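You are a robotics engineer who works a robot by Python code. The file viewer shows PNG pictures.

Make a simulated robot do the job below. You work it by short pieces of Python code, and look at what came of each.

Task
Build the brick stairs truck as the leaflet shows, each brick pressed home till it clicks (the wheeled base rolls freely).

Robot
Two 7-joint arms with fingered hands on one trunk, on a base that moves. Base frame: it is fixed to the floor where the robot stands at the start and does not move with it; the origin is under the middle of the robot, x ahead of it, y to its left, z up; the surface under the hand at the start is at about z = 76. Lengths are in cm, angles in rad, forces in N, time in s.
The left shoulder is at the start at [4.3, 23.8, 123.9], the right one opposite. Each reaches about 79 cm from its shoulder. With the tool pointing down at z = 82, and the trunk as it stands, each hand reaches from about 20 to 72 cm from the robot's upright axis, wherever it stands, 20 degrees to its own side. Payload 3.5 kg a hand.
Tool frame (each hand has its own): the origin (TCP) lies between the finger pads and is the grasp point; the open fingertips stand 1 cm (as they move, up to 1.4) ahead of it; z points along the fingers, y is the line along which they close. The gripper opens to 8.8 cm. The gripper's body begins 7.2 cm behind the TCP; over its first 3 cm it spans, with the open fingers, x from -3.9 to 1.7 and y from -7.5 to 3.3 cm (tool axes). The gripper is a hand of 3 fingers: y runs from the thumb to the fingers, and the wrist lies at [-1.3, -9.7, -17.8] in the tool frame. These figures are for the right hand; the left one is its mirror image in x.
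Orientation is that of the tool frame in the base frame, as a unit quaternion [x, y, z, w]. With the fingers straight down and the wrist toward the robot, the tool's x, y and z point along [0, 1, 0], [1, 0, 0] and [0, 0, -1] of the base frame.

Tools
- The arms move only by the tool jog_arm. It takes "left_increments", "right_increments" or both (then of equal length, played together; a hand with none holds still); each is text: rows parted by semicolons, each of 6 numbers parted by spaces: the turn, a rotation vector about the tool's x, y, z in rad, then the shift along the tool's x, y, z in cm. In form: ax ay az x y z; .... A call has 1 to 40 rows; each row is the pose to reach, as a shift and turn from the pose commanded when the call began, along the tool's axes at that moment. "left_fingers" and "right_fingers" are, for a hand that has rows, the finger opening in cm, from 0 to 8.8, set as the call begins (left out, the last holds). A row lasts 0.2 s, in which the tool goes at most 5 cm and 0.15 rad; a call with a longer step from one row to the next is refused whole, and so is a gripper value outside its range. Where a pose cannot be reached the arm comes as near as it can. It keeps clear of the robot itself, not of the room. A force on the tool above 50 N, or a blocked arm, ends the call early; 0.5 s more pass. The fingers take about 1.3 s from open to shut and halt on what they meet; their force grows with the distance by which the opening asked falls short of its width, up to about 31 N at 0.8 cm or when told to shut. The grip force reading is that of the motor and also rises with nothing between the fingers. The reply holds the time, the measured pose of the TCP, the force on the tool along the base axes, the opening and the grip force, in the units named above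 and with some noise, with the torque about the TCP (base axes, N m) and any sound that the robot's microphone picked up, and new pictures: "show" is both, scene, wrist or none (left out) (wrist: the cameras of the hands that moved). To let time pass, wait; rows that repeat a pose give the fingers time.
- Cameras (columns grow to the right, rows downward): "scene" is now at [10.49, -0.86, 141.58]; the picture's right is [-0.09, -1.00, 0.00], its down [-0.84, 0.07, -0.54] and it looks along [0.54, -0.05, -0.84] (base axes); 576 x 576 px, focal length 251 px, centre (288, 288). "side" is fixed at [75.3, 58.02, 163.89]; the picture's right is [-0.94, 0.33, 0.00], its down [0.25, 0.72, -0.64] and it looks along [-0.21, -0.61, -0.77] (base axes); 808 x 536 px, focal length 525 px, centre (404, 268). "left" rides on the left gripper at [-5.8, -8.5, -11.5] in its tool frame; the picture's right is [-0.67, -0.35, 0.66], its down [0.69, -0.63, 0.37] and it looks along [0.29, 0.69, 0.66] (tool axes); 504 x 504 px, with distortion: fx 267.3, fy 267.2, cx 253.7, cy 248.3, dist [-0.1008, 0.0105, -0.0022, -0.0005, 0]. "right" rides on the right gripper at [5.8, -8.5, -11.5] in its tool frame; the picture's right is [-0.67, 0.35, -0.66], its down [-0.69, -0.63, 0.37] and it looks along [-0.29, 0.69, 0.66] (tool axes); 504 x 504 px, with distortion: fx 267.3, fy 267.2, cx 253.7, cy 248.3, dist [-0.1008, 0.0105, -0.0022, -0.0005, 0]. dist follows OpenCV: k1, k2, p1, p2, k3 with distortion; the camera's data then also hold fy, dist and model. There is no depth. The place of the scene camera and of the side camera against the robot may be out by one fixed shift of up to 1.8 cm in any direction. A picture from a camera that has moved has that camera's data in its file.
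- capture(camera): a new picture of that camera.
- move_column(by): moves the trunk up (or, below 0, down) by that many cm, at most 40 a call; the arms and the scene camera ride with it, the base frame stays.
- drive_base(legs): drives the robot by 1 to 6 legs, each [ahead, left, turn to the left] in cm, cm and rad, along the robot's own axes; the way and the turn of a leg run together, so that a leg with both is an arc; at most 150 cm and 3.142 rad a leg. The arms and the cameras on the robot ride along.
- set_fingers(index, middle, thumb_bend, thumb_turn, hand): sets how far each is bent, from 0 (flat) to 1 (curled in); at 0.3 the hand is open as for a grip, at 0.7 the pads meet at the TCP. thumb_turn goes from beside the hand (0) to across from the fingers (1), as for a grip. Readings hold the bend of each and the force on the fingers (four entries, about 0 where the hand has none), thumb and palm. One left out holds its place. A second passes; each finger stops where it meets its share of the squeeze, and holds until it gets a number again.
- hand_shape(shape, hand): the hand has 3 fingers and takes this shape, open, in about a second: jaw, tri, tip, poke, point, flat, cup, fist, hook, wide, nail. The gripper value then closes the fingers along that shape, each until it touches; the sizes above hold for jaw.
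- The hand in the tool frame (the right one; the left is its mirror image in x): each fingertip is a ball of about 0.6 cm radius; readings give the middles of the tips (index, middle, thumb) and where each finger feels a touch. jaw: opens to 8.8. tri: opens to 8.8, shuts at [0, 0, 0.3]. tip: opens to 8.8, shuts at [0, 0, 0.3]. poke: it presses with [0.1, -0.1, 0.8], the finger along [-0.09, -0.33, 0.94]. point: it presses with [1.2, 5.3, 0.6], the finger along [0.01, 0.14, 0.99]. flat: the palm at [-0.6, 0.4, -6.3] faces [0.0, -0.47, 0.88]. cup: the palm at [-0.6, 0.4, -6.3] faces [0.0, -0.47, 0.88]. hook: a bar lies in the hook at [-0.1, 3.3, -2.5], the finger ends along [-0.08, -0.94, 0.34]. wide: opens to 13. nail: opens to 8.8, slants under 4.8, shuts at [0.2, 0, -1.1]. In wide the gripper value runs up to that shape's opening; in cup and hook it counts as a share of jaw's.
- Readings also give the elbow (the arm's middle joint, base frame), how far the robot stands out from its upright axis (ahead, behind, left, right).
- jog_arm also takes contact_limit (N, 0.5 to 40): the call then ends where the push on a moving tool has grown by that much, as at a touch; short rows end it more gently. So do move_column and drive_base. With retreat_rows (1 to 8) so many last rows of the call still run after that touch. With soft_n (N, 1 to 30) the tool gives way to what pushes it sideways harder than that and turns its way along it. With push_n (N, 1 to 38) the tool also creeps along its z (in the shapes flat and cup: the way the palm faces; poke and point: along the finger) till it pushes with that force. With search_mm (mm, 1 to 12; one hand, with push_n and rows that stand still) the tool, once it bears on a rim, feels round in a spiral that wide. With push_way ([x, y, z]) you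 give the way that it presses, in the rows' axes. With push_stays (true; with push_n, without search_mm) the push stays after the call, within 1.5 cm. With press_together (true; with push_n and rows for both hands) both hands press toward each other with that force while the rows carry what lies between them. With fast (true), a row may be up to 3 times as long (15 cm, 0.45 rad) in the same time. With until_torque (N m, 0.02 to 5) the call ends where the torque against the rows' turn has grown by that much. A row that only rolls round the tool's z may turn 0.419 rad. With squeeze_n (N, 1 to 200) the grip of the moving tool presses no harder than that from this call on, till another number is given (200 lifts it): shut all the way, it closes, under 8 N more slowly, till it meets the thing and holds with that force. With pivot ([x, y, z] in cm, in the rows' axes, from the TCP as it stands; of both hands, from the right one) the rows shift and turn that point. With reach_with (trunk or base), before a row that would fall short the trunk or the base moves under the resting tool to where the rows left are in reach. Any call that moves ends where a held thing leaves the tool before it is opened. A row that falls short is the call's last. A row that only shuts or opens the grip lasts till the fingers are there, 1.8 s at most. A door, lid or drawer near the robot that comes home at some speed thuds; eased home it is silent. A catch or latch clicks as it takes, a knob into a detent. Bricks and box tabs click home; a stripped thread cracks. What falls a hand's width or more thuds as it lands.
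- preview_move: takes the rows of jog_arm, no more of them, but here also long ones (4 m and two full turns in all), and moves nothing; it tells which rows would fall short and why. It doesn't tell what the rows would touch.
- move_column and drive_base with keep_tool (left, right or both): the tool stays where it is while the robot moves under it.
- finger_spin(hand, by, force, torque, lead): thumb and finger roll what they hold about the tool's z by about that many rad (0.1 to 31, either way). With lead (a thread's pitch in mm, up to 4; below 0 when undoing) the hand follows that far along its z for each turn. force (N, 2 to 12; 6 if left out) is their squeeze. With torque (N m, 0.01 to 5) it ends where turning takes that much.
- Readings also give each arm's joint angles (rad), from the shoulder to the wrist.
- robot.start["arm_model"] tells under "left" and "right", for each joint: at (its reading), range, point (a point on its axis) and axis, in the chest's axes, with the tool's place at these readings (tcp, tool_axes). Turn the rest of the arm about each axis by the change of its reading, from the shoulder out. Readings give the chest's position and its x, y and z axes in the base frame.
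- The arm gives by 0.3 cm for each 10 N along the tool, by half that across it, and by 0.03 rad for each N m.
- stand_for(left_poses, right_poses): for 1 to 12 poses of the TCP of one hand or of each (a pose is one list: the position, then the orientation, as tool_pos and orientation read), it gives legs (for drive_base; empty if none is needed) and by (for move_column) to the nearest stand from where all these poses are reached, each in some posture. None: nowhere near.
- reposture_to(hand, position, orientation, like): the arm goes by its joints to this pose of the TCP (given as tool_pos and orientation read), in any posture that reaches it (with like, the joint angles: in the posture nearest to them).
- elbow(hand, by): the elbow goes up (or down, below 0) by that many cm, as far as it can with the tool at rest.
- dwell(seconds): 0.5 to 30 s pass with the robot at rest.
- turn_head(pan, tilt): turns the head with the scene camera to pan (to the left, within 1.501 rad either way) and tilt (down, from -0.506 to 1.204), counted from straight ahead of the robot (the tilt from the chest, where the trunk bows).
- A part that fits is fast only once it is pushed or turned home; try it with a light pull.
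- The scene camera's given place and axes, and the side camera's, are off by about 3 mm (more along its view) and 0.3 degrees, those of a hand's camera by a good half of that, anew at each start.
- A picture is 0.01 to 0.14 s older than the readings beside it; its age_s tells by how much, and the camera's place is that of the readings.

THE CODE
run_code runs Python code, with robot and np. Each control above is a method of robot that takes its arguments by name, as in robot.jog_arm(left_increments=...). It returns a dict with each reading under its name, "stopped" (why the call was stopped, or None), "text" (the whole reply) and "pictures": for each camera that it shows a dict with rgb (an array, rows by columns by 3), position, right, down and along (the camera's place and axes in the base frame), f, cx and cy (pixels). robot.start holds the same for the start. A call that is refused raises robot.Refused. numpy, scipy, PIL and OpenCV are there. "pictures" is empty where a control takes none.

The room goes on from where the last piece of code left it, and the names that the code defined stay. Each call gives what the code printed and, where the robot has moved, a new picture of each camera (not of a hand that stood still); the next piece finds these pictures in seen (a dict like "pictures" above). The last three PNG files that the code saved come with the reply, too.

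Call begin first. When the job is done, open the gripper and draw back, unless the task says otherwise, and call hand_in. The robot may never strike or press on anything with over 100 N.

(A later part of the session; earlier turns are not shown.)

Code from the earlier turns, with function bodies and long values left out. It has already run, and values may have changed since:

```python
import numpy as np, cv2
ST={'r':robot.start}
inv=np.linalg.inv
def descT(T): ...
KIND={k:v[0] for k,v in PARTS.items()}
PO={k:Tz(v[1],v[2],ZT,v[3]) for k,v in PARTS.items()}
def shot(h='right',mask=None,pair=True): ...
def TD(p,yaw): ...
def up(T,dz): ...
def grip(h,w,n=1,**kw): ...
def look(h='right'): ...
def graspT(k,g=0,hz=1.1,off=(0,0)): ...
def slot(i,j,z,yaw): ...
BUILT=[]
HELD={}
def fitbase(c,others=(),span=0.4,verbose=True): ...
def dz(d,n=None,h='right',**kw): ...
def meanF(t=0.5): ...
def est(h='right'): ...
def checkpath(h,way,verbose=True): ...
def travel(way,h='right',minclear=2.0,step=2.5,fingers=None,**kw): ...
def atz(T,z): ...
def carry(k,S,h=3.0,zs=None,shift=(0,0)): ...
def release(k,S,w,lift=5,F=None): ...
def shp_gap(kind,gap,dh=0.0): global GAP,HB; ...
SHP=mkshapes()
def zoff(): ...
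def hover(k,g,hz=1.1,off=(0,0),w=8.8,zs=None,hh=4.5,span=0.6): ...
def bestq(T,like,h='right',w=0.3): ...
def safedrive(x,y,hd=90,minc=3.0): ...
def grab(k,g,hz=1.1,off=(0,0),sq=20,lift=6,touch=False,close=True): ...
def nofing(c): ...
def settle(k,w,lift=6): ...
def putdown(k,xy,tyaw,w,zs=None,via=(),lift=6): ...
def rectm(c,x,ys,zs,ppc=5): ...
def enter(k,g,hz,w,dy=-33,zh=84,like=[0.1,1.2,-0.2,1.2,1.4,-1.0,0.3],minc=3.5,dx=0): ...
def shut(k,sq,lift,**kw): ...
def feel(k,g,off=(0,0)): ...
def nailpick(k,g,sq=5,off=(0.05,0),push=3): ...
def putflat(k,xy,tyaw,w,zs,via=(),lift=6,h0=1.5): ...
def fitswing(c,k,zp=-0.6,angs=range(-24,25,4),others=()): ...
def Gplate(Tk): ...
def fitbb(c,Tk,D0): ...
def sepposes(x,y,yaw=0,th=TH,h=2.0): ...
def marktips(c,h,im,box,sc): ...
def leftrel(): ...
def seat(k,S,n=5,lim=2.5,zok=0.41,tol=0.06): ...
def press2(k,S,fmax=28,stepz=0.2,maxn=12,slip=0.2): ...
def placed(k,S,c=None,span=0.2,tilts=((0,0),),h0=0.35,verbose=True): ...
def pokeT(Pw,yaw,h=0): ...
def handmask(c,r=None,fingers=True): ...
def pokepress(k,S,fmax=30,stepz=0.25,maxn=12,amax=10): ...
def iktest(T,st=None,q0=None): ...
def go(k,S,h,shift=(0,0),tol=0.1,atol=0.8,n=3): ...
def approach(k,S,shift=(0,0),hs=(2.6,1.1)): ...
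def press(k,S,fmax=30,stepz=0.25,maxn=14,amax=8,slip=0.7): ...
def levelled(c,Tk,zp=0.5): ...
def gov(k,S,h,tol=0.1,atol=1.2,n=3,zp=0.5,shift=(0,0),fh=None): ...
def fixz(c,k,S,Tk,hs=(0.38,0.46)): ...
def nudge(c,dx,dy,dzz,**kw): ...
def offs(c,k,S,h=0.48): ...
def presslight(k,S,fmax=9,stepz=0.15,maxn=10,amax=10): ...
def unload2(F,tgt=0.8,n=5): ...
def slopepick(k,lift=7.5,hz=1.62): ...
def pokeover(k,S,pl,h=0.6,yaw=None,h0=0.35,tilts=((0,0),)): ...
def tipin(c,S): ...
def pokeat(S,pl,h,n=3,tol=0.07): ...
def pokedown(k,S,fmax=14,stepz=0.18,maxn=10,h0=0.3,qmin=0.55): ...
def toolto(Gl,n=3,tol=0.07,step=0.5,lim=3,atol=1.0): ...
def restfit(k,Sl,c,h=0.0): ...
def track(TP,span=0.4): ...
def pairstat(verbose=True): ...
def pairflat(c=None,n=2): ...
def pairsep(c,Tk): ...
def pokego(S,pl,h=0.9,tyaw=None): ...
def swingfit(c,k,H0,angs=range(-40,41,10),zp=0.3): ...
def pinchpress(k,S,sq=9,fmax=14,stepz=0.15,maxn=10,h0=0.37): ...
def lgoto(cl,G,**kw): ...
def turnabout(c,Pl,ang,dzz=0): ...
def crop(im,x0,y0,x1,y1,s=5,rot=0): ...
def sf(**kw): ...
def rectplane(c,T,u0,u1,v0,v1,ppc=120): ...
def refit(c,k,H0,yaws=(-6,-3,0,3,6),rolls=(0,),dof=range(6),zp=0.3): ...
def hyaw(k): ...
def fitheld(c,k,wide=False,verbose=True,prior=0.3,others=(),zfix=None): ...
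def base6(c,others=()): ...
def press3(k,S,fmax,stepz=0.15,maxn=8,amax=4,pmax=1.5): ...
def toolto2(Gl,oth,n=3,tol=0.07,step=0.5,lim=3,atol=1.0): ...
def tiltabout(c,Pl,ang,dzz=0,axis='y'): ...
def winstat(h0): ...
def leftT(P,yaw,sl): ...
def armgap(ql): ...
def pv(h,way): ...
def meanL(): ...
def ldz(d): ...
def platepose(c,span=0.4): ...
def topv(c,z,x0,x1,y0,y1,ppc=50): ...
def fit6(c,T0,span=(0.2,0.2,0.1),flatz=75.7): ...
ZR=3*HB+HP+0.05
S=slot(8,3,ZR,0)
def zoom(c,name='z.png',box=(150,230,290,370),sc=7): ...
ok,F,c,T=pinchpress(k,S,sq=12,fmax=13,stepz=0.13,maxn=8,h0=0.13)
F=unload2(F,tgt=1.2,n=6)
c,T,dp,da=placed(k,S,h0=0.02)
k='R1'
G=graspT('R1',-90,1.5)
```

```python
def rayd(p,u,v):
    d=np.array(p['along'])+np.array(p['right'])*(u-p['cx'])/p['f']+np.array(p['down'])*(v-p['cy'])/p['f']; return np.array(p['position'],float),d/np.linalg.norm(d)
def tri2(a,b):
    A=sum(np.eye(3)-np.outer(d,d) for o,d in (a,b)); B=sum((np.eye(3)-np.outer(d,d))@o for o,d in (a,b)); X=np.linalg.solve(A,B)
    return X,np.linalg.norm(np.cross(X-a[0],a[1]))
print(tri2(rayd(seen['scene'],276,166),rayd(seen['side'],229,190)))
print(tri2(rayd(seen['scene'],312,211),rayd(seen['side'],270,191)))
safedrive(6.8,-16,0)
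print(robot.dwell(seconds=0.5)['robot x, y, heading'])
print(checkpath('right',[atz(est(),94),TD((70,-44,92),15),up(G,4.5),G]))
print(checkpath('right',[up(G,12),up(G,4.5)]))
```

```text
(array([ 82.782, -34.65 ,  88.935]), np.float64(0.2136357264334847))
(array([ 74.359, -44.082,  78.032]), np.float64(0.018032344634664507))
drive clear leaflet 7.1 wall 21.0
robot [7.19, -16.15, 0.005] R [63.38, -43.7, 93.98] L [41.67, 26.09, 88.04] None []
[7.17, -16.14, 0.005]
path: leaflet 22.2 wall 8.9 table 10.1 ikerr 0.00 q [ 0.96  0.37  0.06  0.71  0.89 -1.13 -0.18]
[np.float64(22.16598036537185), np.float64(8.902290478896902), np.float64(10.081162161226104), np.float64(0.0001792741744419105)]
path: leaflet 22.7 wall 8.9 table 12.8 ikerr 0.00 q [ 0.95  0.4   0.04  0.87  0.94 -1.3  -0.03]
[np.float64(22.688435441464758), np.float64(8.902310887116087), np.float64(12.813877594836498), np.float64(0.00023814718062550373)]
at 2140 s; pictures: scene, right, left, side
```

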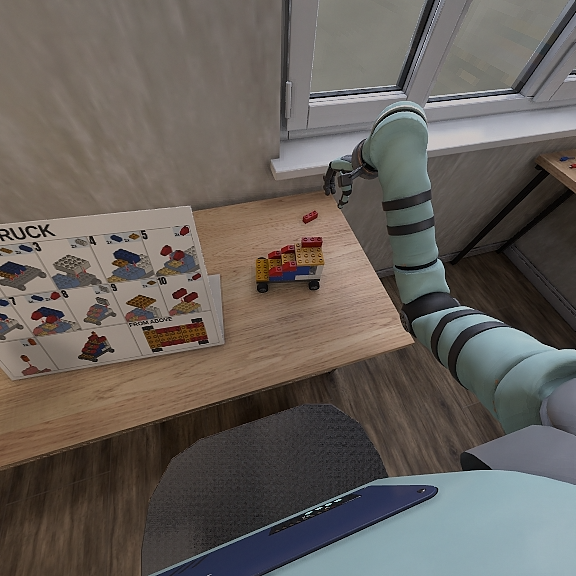

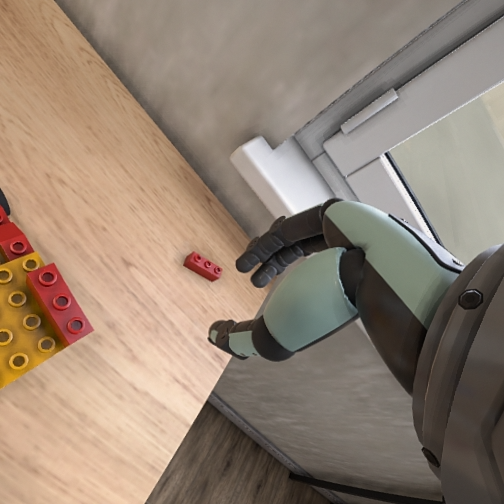

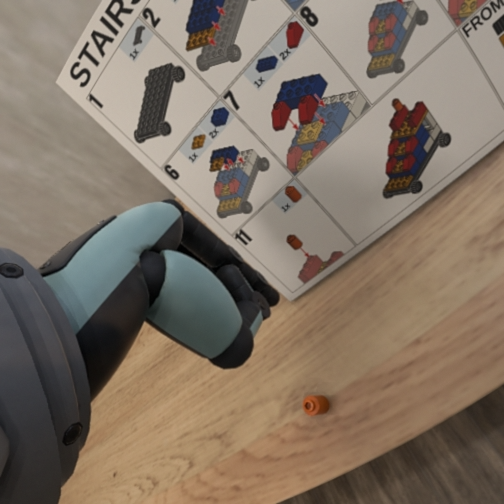

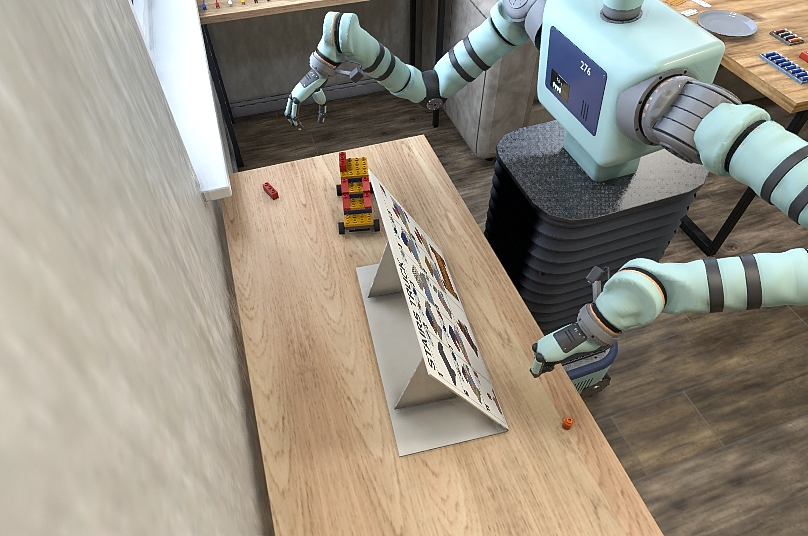

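```python
r=travel([TD((69,-45,93),15),TD((72,-45,84),19)],contact_limit=6); print(r['stopped'])
hover(k,-90,hz=1.5,w=4.0,zs=83)
print(descT(PO[k]))
```

```text
path: leaflet 24.8 wall 12.2 table 14.4 ikerr 0.00 q [ 0.82  0.46  0.02  1.16  1.02 -1.46  0.13]
travel -> [71.91, -44.97, 84.22] F [-0.2, 0.1, 0.1] q [ 0.82  0.42  0.08  1.18  1.   -1.5   0.13] clear [26.2, 18.0, 12.3, 14.0] 
None
path: leaflet 26.4 wall 8.9 table 13.9 ikerr 0.00 q [ 0.95  0.4   0.05  0.87  0.94 -1.31 -0.03]
travel -> [75.34, -44.12, 82.1] F [-0.1, 0.4, 0.3] q [ 0.95  0.4   0.04  0.89  0.94 -1.31 -0.02] clear [26.6, 18.0, 8.8, 14.9] 
R1 p=[ 75.427 -44.154  75.847] yaw=110.13 pitch=0.00 roll=0.00 q 0.83 moved [ 0.17  -0.056  0.   ] 0.82
p=[ 75.427 -44.154  75.847] yaw=110.13 pitch=0.00 roll=0.00
at 2148 s; pictures: scene, right, side, h.png
```

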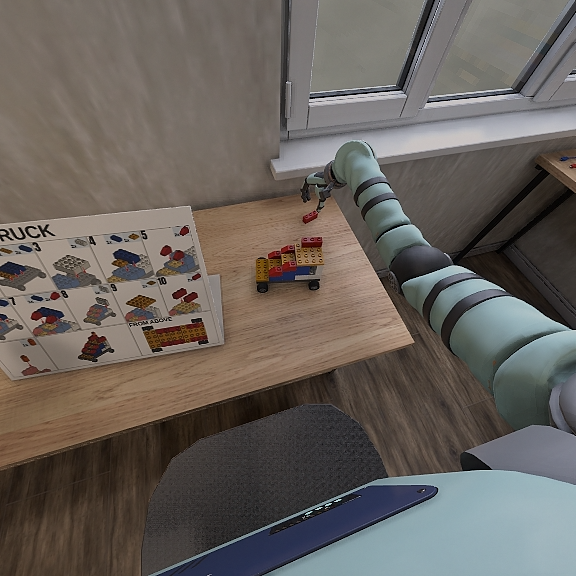

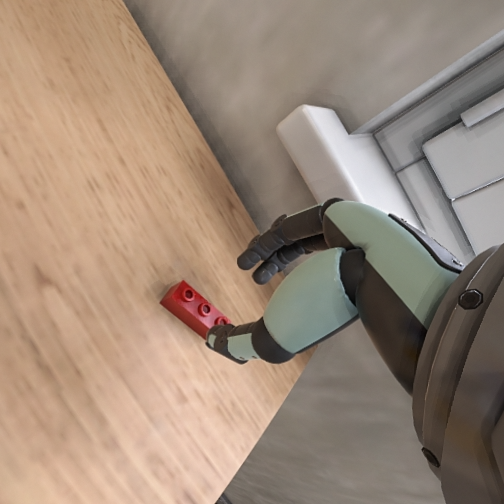

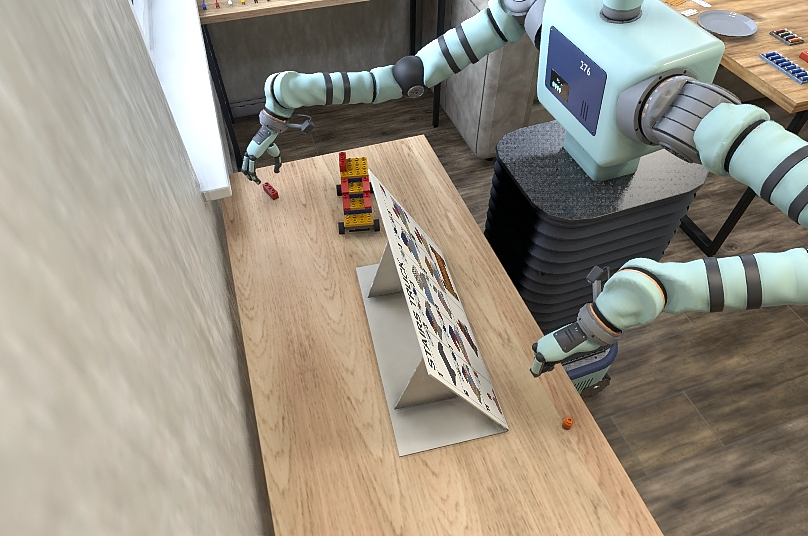

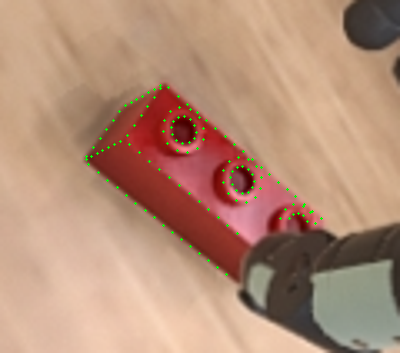

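```python
grab(k,-90,hz=1.55,sq=11,lift=4)
c=look(); Tk=fitheld(c,k); print(ST['r'].get('right_touch'), ST['r'].get('right_width'),ST['r']['right_fingertips'],HELD[k])
```

```text
R1 p=[ 75.427 -44.154  75.847] yaw=110.15 pitch=0.00 roll=0.00 q 0.84 moved [-0. -0.  0.] 0.02
R1 p=[ 75.364 -44.143  75.847] yaw=109.97 pitch=0.00 roll=0.00 q 0.83 moved [-0.063  0.012  0.   ] -0.19
R1 p=[ 75.347 -44.11   75.847] yaw=109.94 pitch=0.00 roll=0.00 q 0.85 moved [-0.017  0.032  0.   ] -0.03
R1 p=[ 75.516 -44.069  75.847] yaw=109.94 pitch=0.00 roll=0.00 q 0.86 moved [0.17  0.041 0.   ] -0.01
R1 p=[ 75.443 -44.182  75.847] yaw=110.21 pitch=0.00 roll=0.00 q 0.84 moved [-0.073 -0.113  0.   ] 0.27
z samples [77.7  77.74 77.66 77.62 77.67 77.7 ] tcp above table 1.84 off (array([-0.061, -0.029,  0.065]), array([ 0.04 , -0.205, -0.027]))
grip 0 0.99 [6.9, 3.7, 0.0, 0.1, 10.4, 0.0] [[0.69, 0.52, 0.38], [-0.64, 0.64, 0.33], [0.01, -1.01, 0.2]] [-0.25, -0.26, 0.54] [[0.86, 0.72, 0.41], [-0.77, 1.03, 0.32], [-0.02, -1.46, 0.21]]
R1 p=[ 75.299 -44.241  75.847] yaw=117.41 pitch=0.00 roll=0.00 q 0.82 moved [-0.144 -0.059  0.   ] 7.20
  in tool [-0.025 -0.221  1.836]
held R1 in tool [-0.133 -0.191  1.919] up [ 0.052  0.014 -0.999] change [-0.11  -0.017 -0.083] [ 1.38  2.81 -0.35] q 0.85
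held R1 in tool [-0.134 -0.191  1.923] up [ 0.052  0.016 -0.998] change [-0.001  0.001 -0.003] [ 0.09 -0.01 -0.03] q 0.86
[[0.79, 0.42, 0.37], [-0.79, 0.66, 0.23], [0.05, -0.96, 0.35]] 0.97 [[0.86, 0.72, 0.41], [-0.77, 1.03, 0.32], [-0.02, -1.46, 0.21]] [[ 0.992 -0.118  0.052 -0.134]
 [-0.119 -0.993  0.016 -0.191]
 [ 0.05  -0.022 -0.998  1.923]
 [ 0.     0.     0.     1.   ]]
at 2157 s; pictures: scene, right, side, h.png
```

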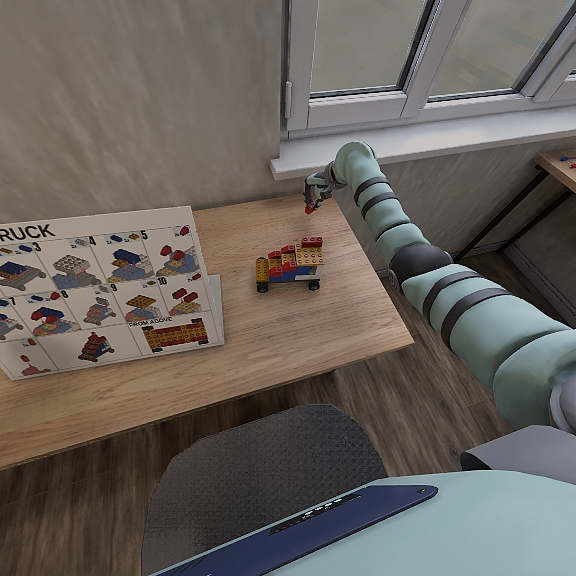

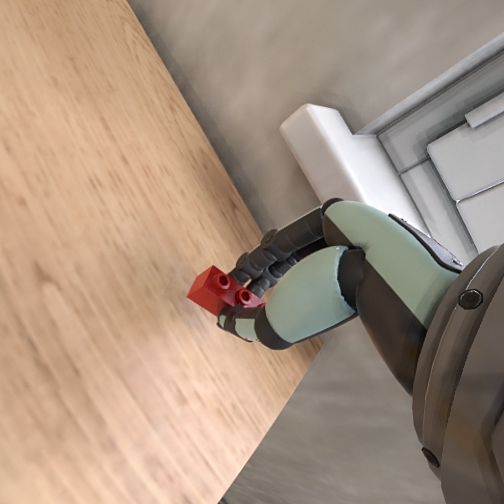

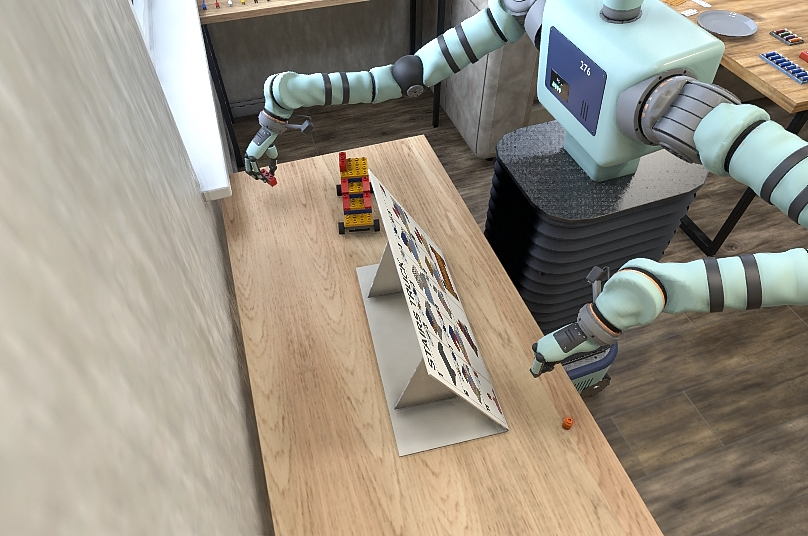

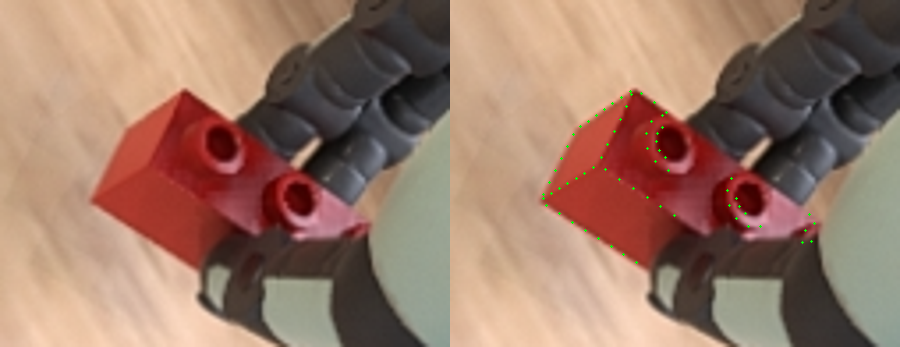

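```python
r=travel([TD((71,-45,85),19),TD((66,-45,93),10)]); print(r['stopped'])
safedrive(1,-15,0)
S=slot(8,0,ZR,180)
c=look(); Tk=fitheld(c,k); Tb=fitbase(c,[(SHP[KIND[k]],Tk)],0.6)
carry(k,S,h=3.2,zs=93)
c,Tk,Tb=go(k,S,2.0,tol=0.14,atol=1.2,n=2)
c,Tk,Tb=go(k,S,1.1,tol=0.1,atol=1.0,n=2)
print(HELD[k][:3,3],ST['r'].get('right_touch'))
```

```text
path: leaflet 24.0 wall 13.2 table 13.2 ikerr 0.00 q [ 0.73  0.49  0.09  1.64  1.14 -1.94  0.65]
travel -> [65.93, -44.96, 92.83] F [0.6, -1.0, 0.1] q [ 0.74  0.42  0.15  1.67  1.1  -2.    0.62] clear [23.9, 18.0, 18.1, 12.3] 
None
drive clear leaflet 7.1 wall 18.3
robot [1.02, -14.55, -0.006] R [59.4, -44.09, 92.87] L [35.42, 27.18, 88.07] None []
held R1 in tool [ 0.032 -0.265  1.891] up [-0.007  0.021 -1.   ] change [0.171 0.054 0.039] [-0.18 -3.39  1.46] q 0.81
base p=[ 57.397 -31.234  78.684] yaw=-102.68 pitch=0.00 roll=0.00 q 0.70 moved [ 0.248  0.007 -0.346]
path: leaflet 13.2 wall 24.5 table 12.4 ikerr 0.00 q [ 0.64  0.32 -0.2   1.93  0.83 -2.29  1.52]
travel -> [54.1, -36.34, 90.2] F [-0.2, 0.1, 0.5] q [ 0.63  0.23 -0.12  1.93  0.75 -2.3   1.43] clear [13.2, 18.0, 30.3, 13.8] 
held R1 in tool [ 0.085 -0.308  1.867] up [-0.008  0.005 -1.   ] change [0.059 0.036 0.023] [-0.92  0.05 -1.32] q 0.74
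base p=[ 57.01  -31.279  78.933] yaw=-102.44 pitch=0.00 roll=0.00 q 0.73 moved [-0.387 -0.045  0.249]
  misfit [-0.162  0.475  2.992] [ 0.74 -0.1  -1.73]
  go [-0.165  0.473  2.993] [ 0.75 -0.09 -1.79] q 0.75 0.73
  go [ 0.008 -0.007  2.011] [-0.19 -0.35  0.09] q 0.75 0.74
  go [ 0.007 -0.005  2.009] [-0.16 -0.31  0.11] q 0.75 0.74
  go [-0.119 -0.067  1.082] [-0.44  0.76  0.93] q 0.75 0.76
  go [0.069 0.01  1.079] [0.56 0.11 0.07] q 0.74 0.74
[ 0.084 -0.289  1.897] [[0.87, 0.34, 0.39], [-0.71, 0.64, 0.36], [0.27, -1.09, 0.32]]
at 2167 s; pictures: scene, right, left, side, a.png
```

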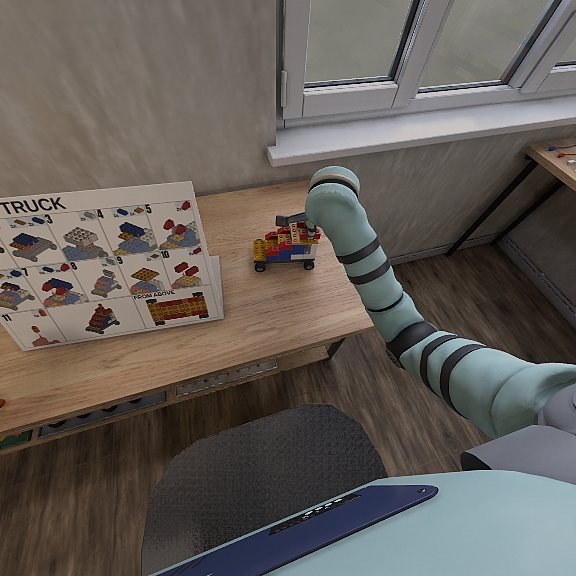

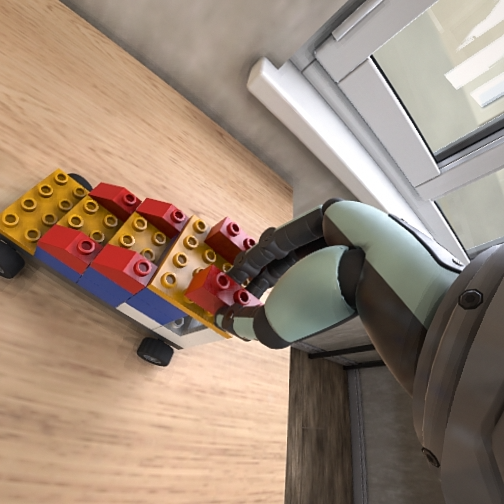

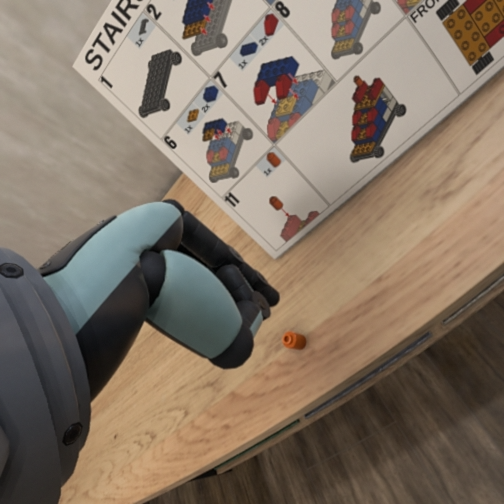

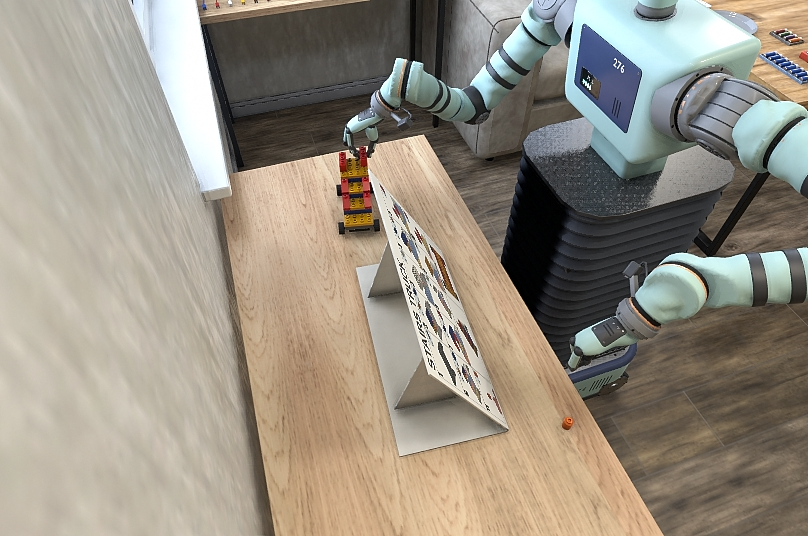

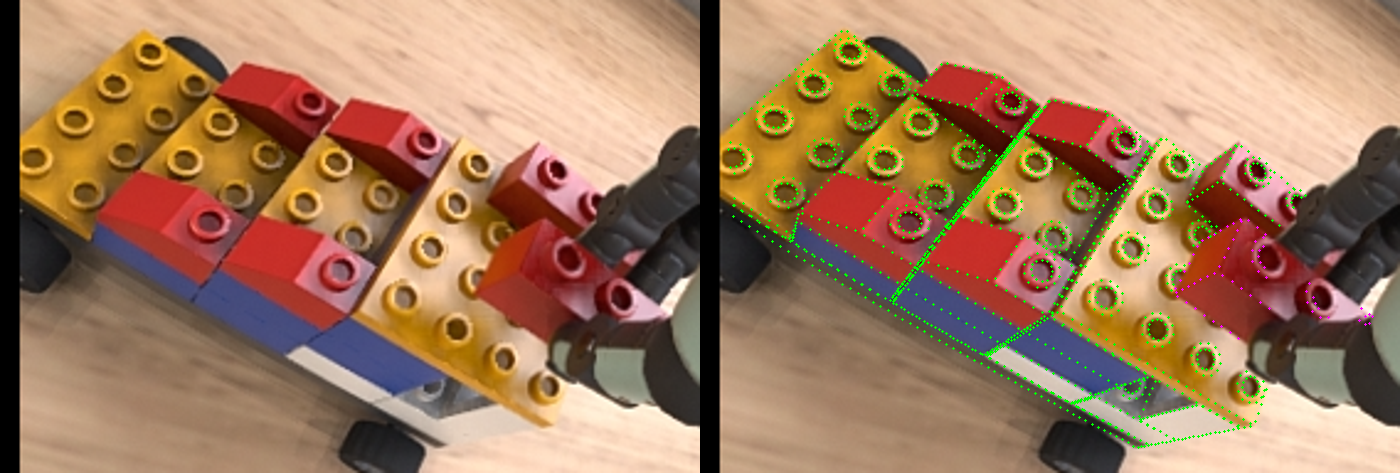

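```python
c,Tk,Tb=go(k,S,0.75,tol=0.06,atol=0.8,n=3)
r=dz(0.6,10,contact_limit=2.0); F=meanF()
ok=seat(k,S,n=4,lim=2.5,zok=0.41,tol=0.045); print(ok); F=meanF(); c=look(); zoom(c)
```

```text
go [0.065 0.005 1.083] [0.48 0.16 0.11] q 0.74 0.74
  go [ 0.022 -0.053  0.808] [-0.11  0.36  0.25] q 0.76 0.75
  >> ["stopped in row 8 (right hand): the force on the tool changed by as much as was asked; the commanded pose now lies on the row's line, as far along as the tool got"]
  F [-0.17, -0.2, 1.25] M [0.04, -0.01, 0.01] fingers [8.3, 2.3, 0.1, 0.0, 10.6, 0.0] 
   seat misfit [-0.07  -0.069  0.461] [ 0.12 -0.14  0.33] held [ 0.096 -0.322  1.849] q 0.80 0.73
  >> ["stopped in row 6 (right hand): the force on the tool changed by as much as was asked; the commanded pose now lies on the row's line, as far along as the tool got"]
  F [-1.76, 0.47, 1.53] M [0.04, 0.02, 0.05] fingers [7.6, 2.1, 0.0, 0.1, 11.6, 0.0] 
   seat misfit [-0.069 -0.067  0.455] [-1.55 -0.09 -0.1 ] held [ 0.087 -0.378  1.858] q 0.74 0.73
  >> ["stopped in row 6 (right hand): the force on the tool changed by as much as was asked; the commanded pose now lies on the row's line, as far along as the tool got"]
  F [-0.78, 0.47, 1.03] M [0.03, 0.07, 0.02] fingers [7.6, 2.8, 0.0, 0.1, 11.2, 0.0] 
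   seat misfit [-0.039 -0.006  0.371] [0.57 0.21 1.38] held [ 0.059 -0.327  1.899] q 0.82 0.73
True
  F [-0.65, 0.42, 1.21] M [-0.03, 0.03, -0.01] fingers [7.4, 2.5, 0.0, 0.0, 10.8, 0.0]
at 2177 s; pictures: scene, right, side, z.png
```

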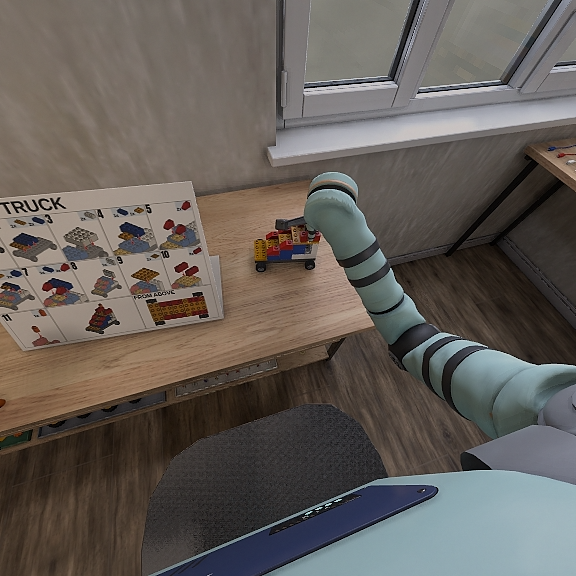

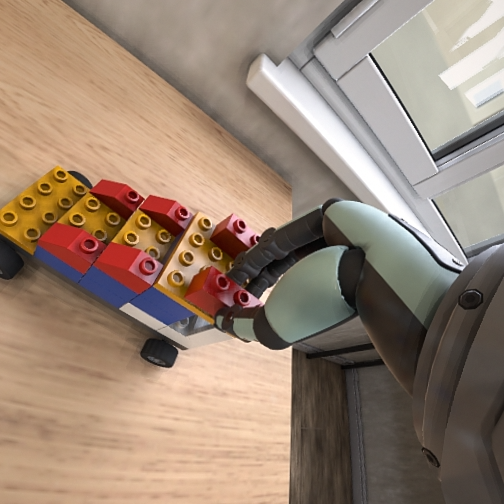

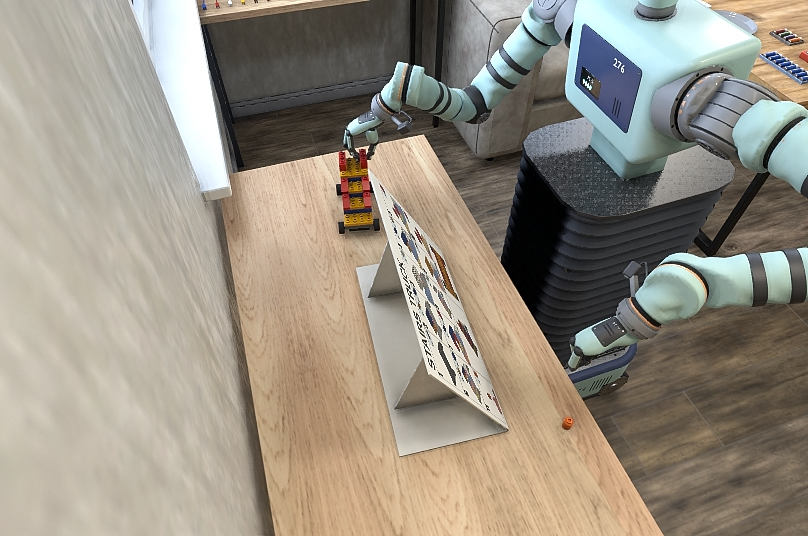

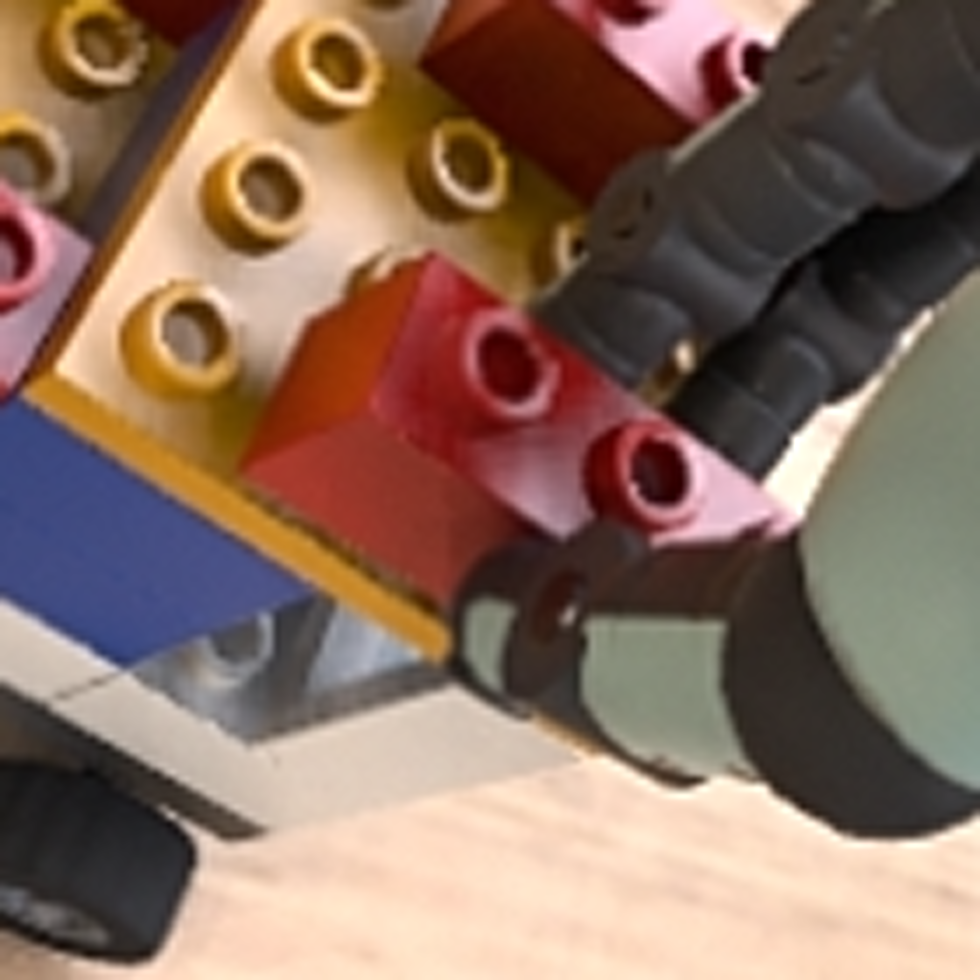

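```python
ok,F=presslight(k,S,fmax=10,stepz=0.13,maxn=10,amax=6); print(ok,F); c=look(); zoom(c)
```

```text
F [-1.01, 0.52, 3.14] M [0.02, 0.05, 0.0] fingers [7.6, 2.6, 0.0, 0.0, 11.4, 0.0] 
    misfit [-0.039 -0.008  0.37 ] [ 1.32 -0.2   1.02] held [ 0.067 -0.331  1.864] q 0.79 0.73
       0.89 [[0.89, 0.25, 0.31], [-0.63, 0.59, 0.36], [0.18, -1.2, 0.33]]
  F [-1.4, 0.27, 4.98] M [0.0, 0.05, -0.02] fingers [7.7, 2.6, 0.0, 0.1, 11.7, 0.0] 
    misfit [-0.067 -0.055  0.405] [ 0.72 -0.13  1.09] held [ 0.083 -0.388  1.794] q 0.78 0.72
       0.89 [[0.83, 0.3, 0.3], [-0.73, 0.52, 0.31], [0.23, -1.18, 0.32]]
  F [-0.8, 0.25, 5.62] M [0.05, 0.03, 0.05] fingers [8.8, 2.7, 0.0, 0.0, 12.5, 0.0] 
    misfit [-0.035  0.031  0.169] [ 1.44 -0.35  1.01] held [ 0.039 -0.28   1.869] q 0.78 0.73
       0.94 [[0.91, 0.29, 0.26], [-0.78, 0.55, 0.28], [0.18, -1.06, 0.32]]
  >> ['heard: click']
  F [-1.5, 0.45, 5.79] M [0.03, 0.01, -0.01] fingers [8.7, 2.5, 0.0, 0.0, 12.5, 0.0] 
    misfit [-0.041 -0.003  0.066] [0.71 0.05 0.69] held [ 0.057 -0.329  1.844] q 0.83 0.72
       0.94 [[0.89, 0.29, 0.27], [-0.87, 0.6, 0.38], [0.19, -1.29, 0.31]]
True [-1.5   0.45  5.79]
at 2182 s; pictures: scene, right, side, z.png
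```

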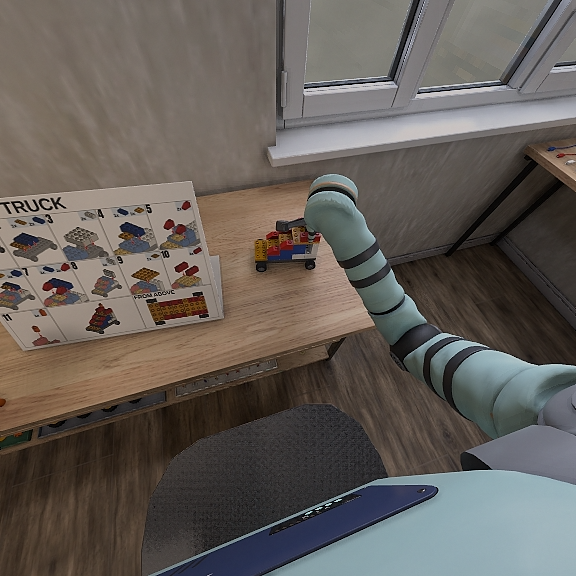

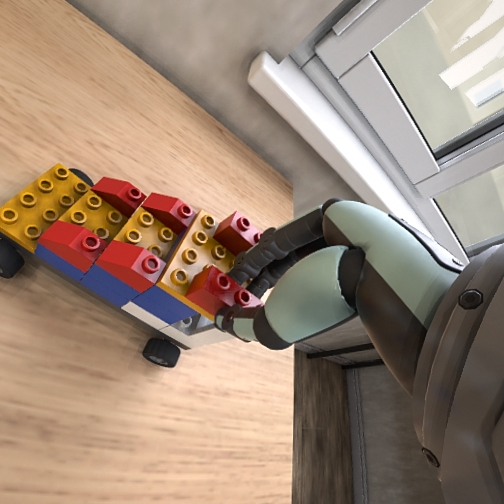

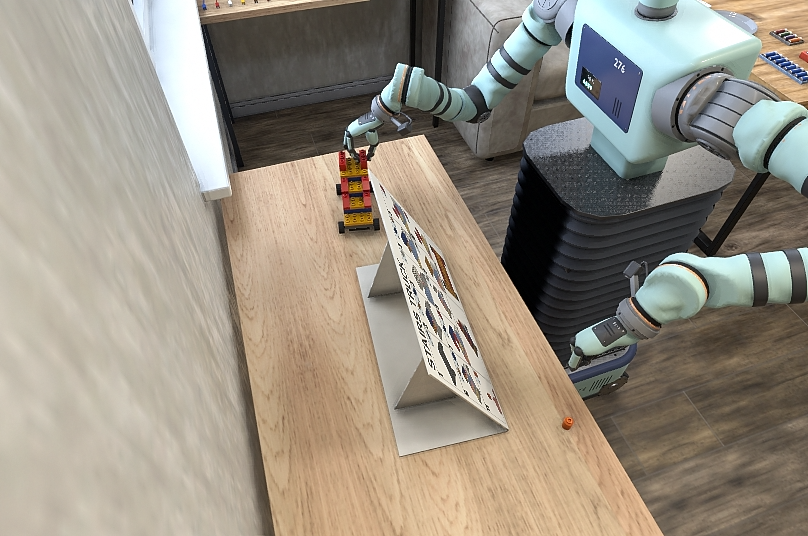

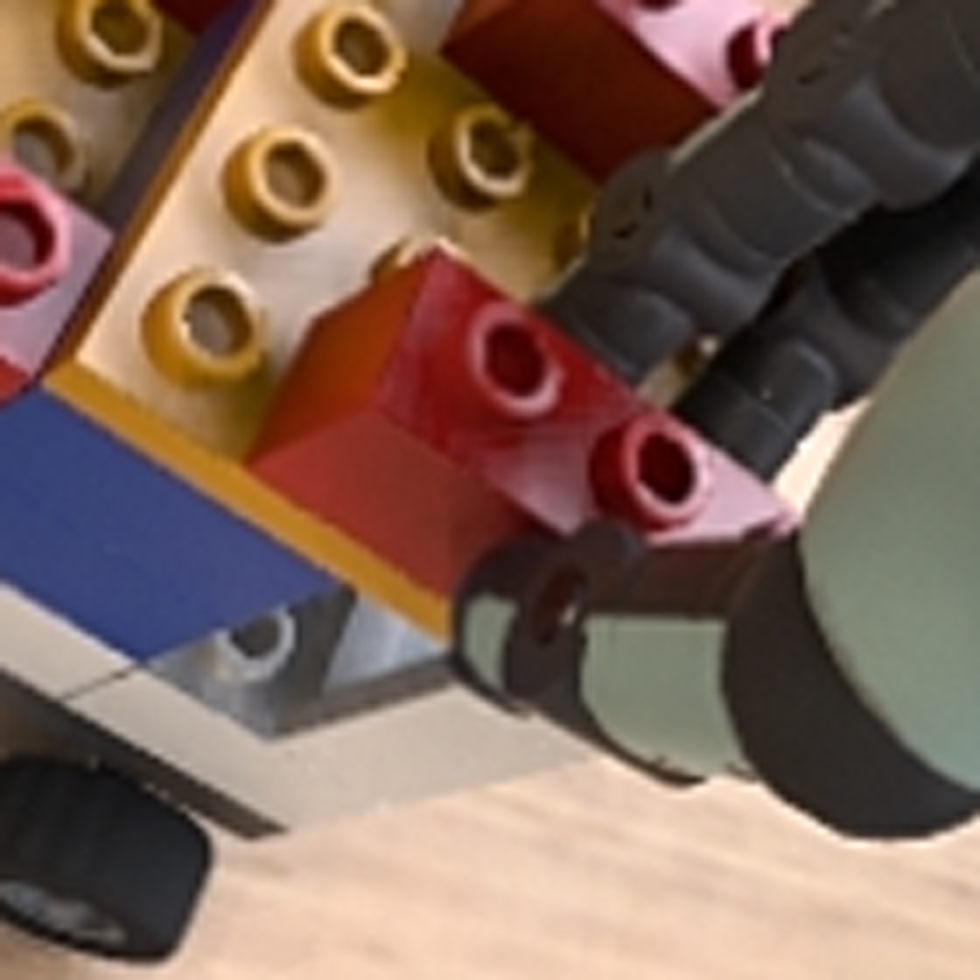

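```python
r=dz(0.13,2); F=meanF(); F=unload2(F,tgt=1.2,n=6)
release(k,S,2.4,lift=5,F=F)
BUILT.pop(); c,T,dp,da=placed(k,S,h0=0.02); BUILT.append((k,S))
print([b[0] for b in BUILT][-3:])
cl=shot('left')
im=cv2.resize(cl['rgb'][0:270,200:504],None,fx=4,fy=4,interpolation=cv2.INTER_CUBIC)
cv2.imwrite('l.png',cv2.cvtColor(im,cv2.COLOR_RGB2BGR))
import os; print([f for f in os.listdir('.') if f.endswith('.png')][:80])
```

```text
F [0.56, 0.09, 7.93] M [0.07, 0.02, 0.03] fingers [9.8, 3.1, 0.0, 0.1, 12.3, 0.0] 
  F [0.74, -0.17, 1.42] M [0.0, -0.02, 0.04] fingers [9.3, 2.8, 0.0, 0.0, 10.9, 0.0] 
  F [1.45, -0.38, 1.89] M [-0.02, 0.01, 0.04] fingers [9.3, 2.8, 0.0, 0.0, 11.1, 0.1] 
  F [0.14, -0.1, -0.6] M [0.01, 0.04, 0.0] fingers [8.7, 2.4, 0.0, 0.1, 11.2, 0.1] 
base p=[ 57.004 -31.487  78.971] yaw=-102.34 pitch=0.00 roll=0.00 q 0.76 moved [-0.04   0.015  0.019]
  placed R1 [-0.071 -0.061  0.154] [0.09 0.15 0.19] q 0.84 0.75
['YP44', 'R2', 'R1']
['leaf.png', 'a.png', 'v1.png', 'c.png', 's.png', 'h.png', 'v2.png', 'l.png', 'z.png', 'v5.png', 'v3.png', 'v4.png', 'b.png']
at 2190 s; pictures: scene, right, side, a.png, l.png
```

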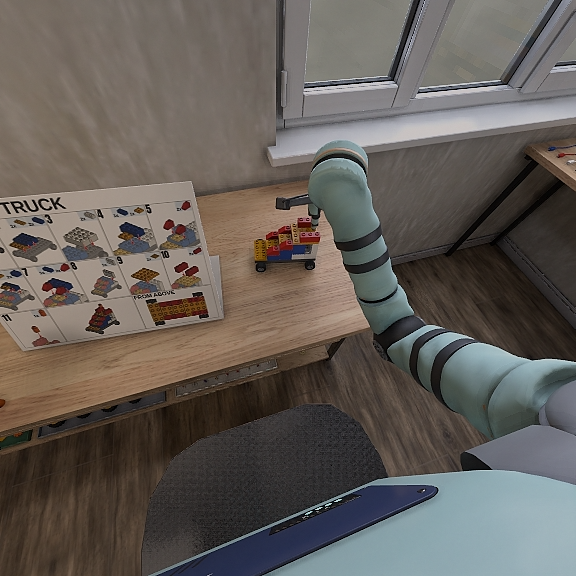

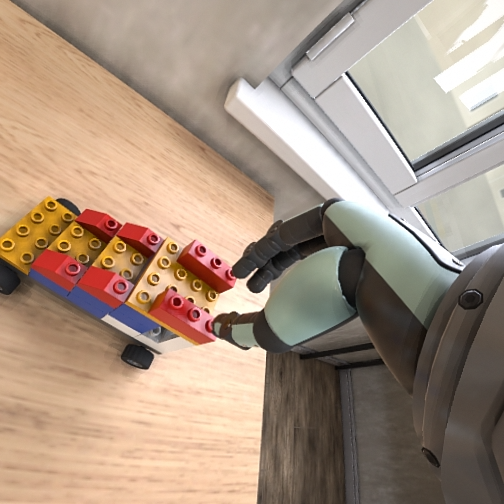

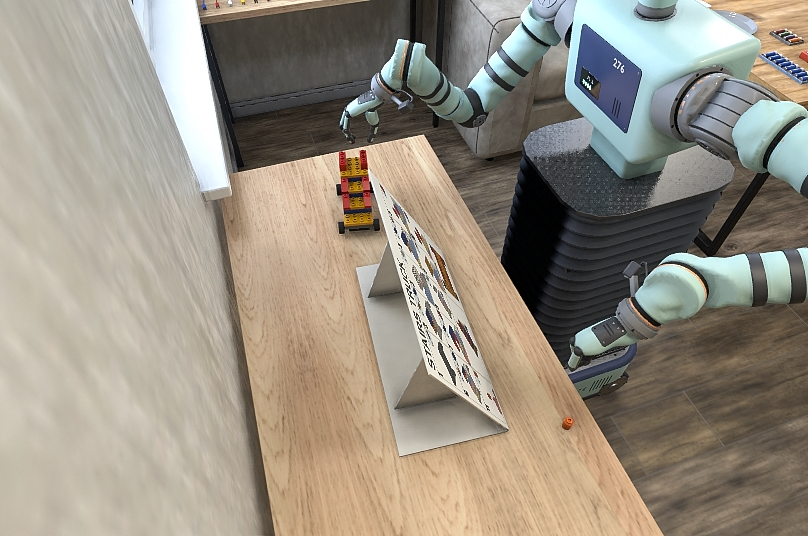

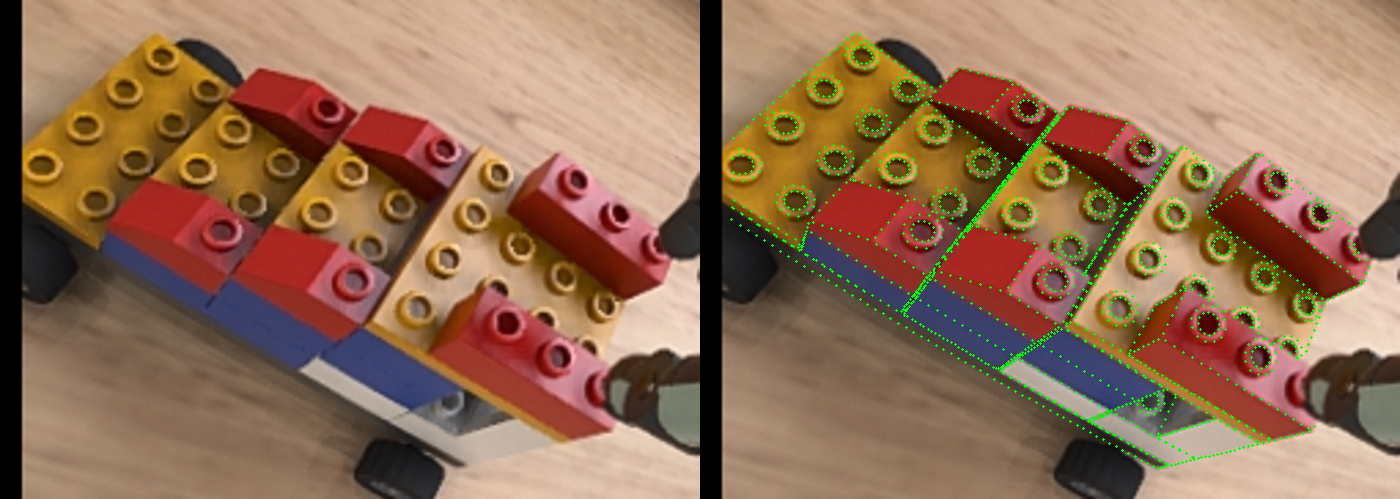

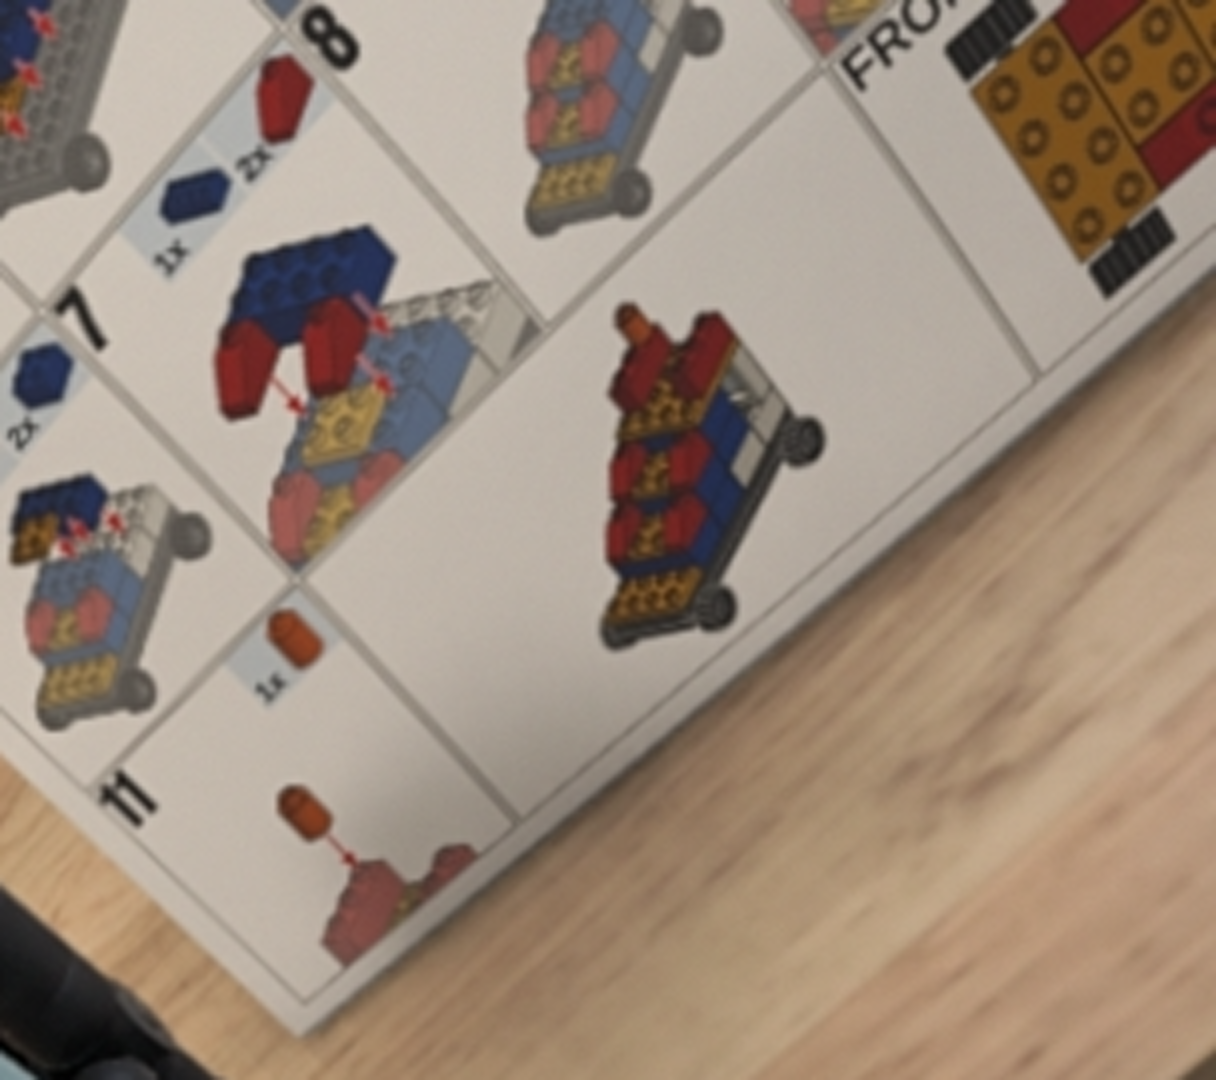

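```python
r=robot.turn_head(pan=1.2,tilt=0.85); cv2.imwrite('a.png',cv2.cvtColor(cv2.resize(r['pictures']['scene']['rgb'],None,fx=1.7,fy=1.7),cv2.COLOR_RGB2BGR))
p=r['pictures']['scene']; print(p['position'],p['along'])
im=p['rgb'].copy()
def pj(p,X):
    d=np.array(X)-np.array(p['position']); z=d@np.array(p['along']); return (int(p['cx']+p['f']*(d@np.array(p['right']))/z),int(p['cy']+p['f']*(d@np.array(p['down']))/z))
im=cv2.resize(im,None,fx=1.7,fy=1.7)
for x in (-30,0,30):
    for y in (20,40,60,80,100):
        u,v=pj(p,(x,y,0)); cv2.circle(im,(int(u*1.7),int(v*1.7)),3,(0,255,0),-1); cv2.putText(im,'%d,%d'%(x,y),(int(u*1.7),int(v*1.7)),0,0.4,(255,255,0),1)
cv2.imwrite('a.png',cv2.cvtColor(im,cv2.COLOR_RGB2BGR))
print(r['stands out'], descT(PO['O']))
```

```text
[ 10.15  -6.32 133.8 ] [ 0.136  0.614 -0.778]
[57.4, 26.2, 60.3, 33.1] p=[37.983 31.641 75.9  ] yaw=27.07 pitch=0.00 roll=0.00
at 2192 s; pictures: scene, side, a.png
```

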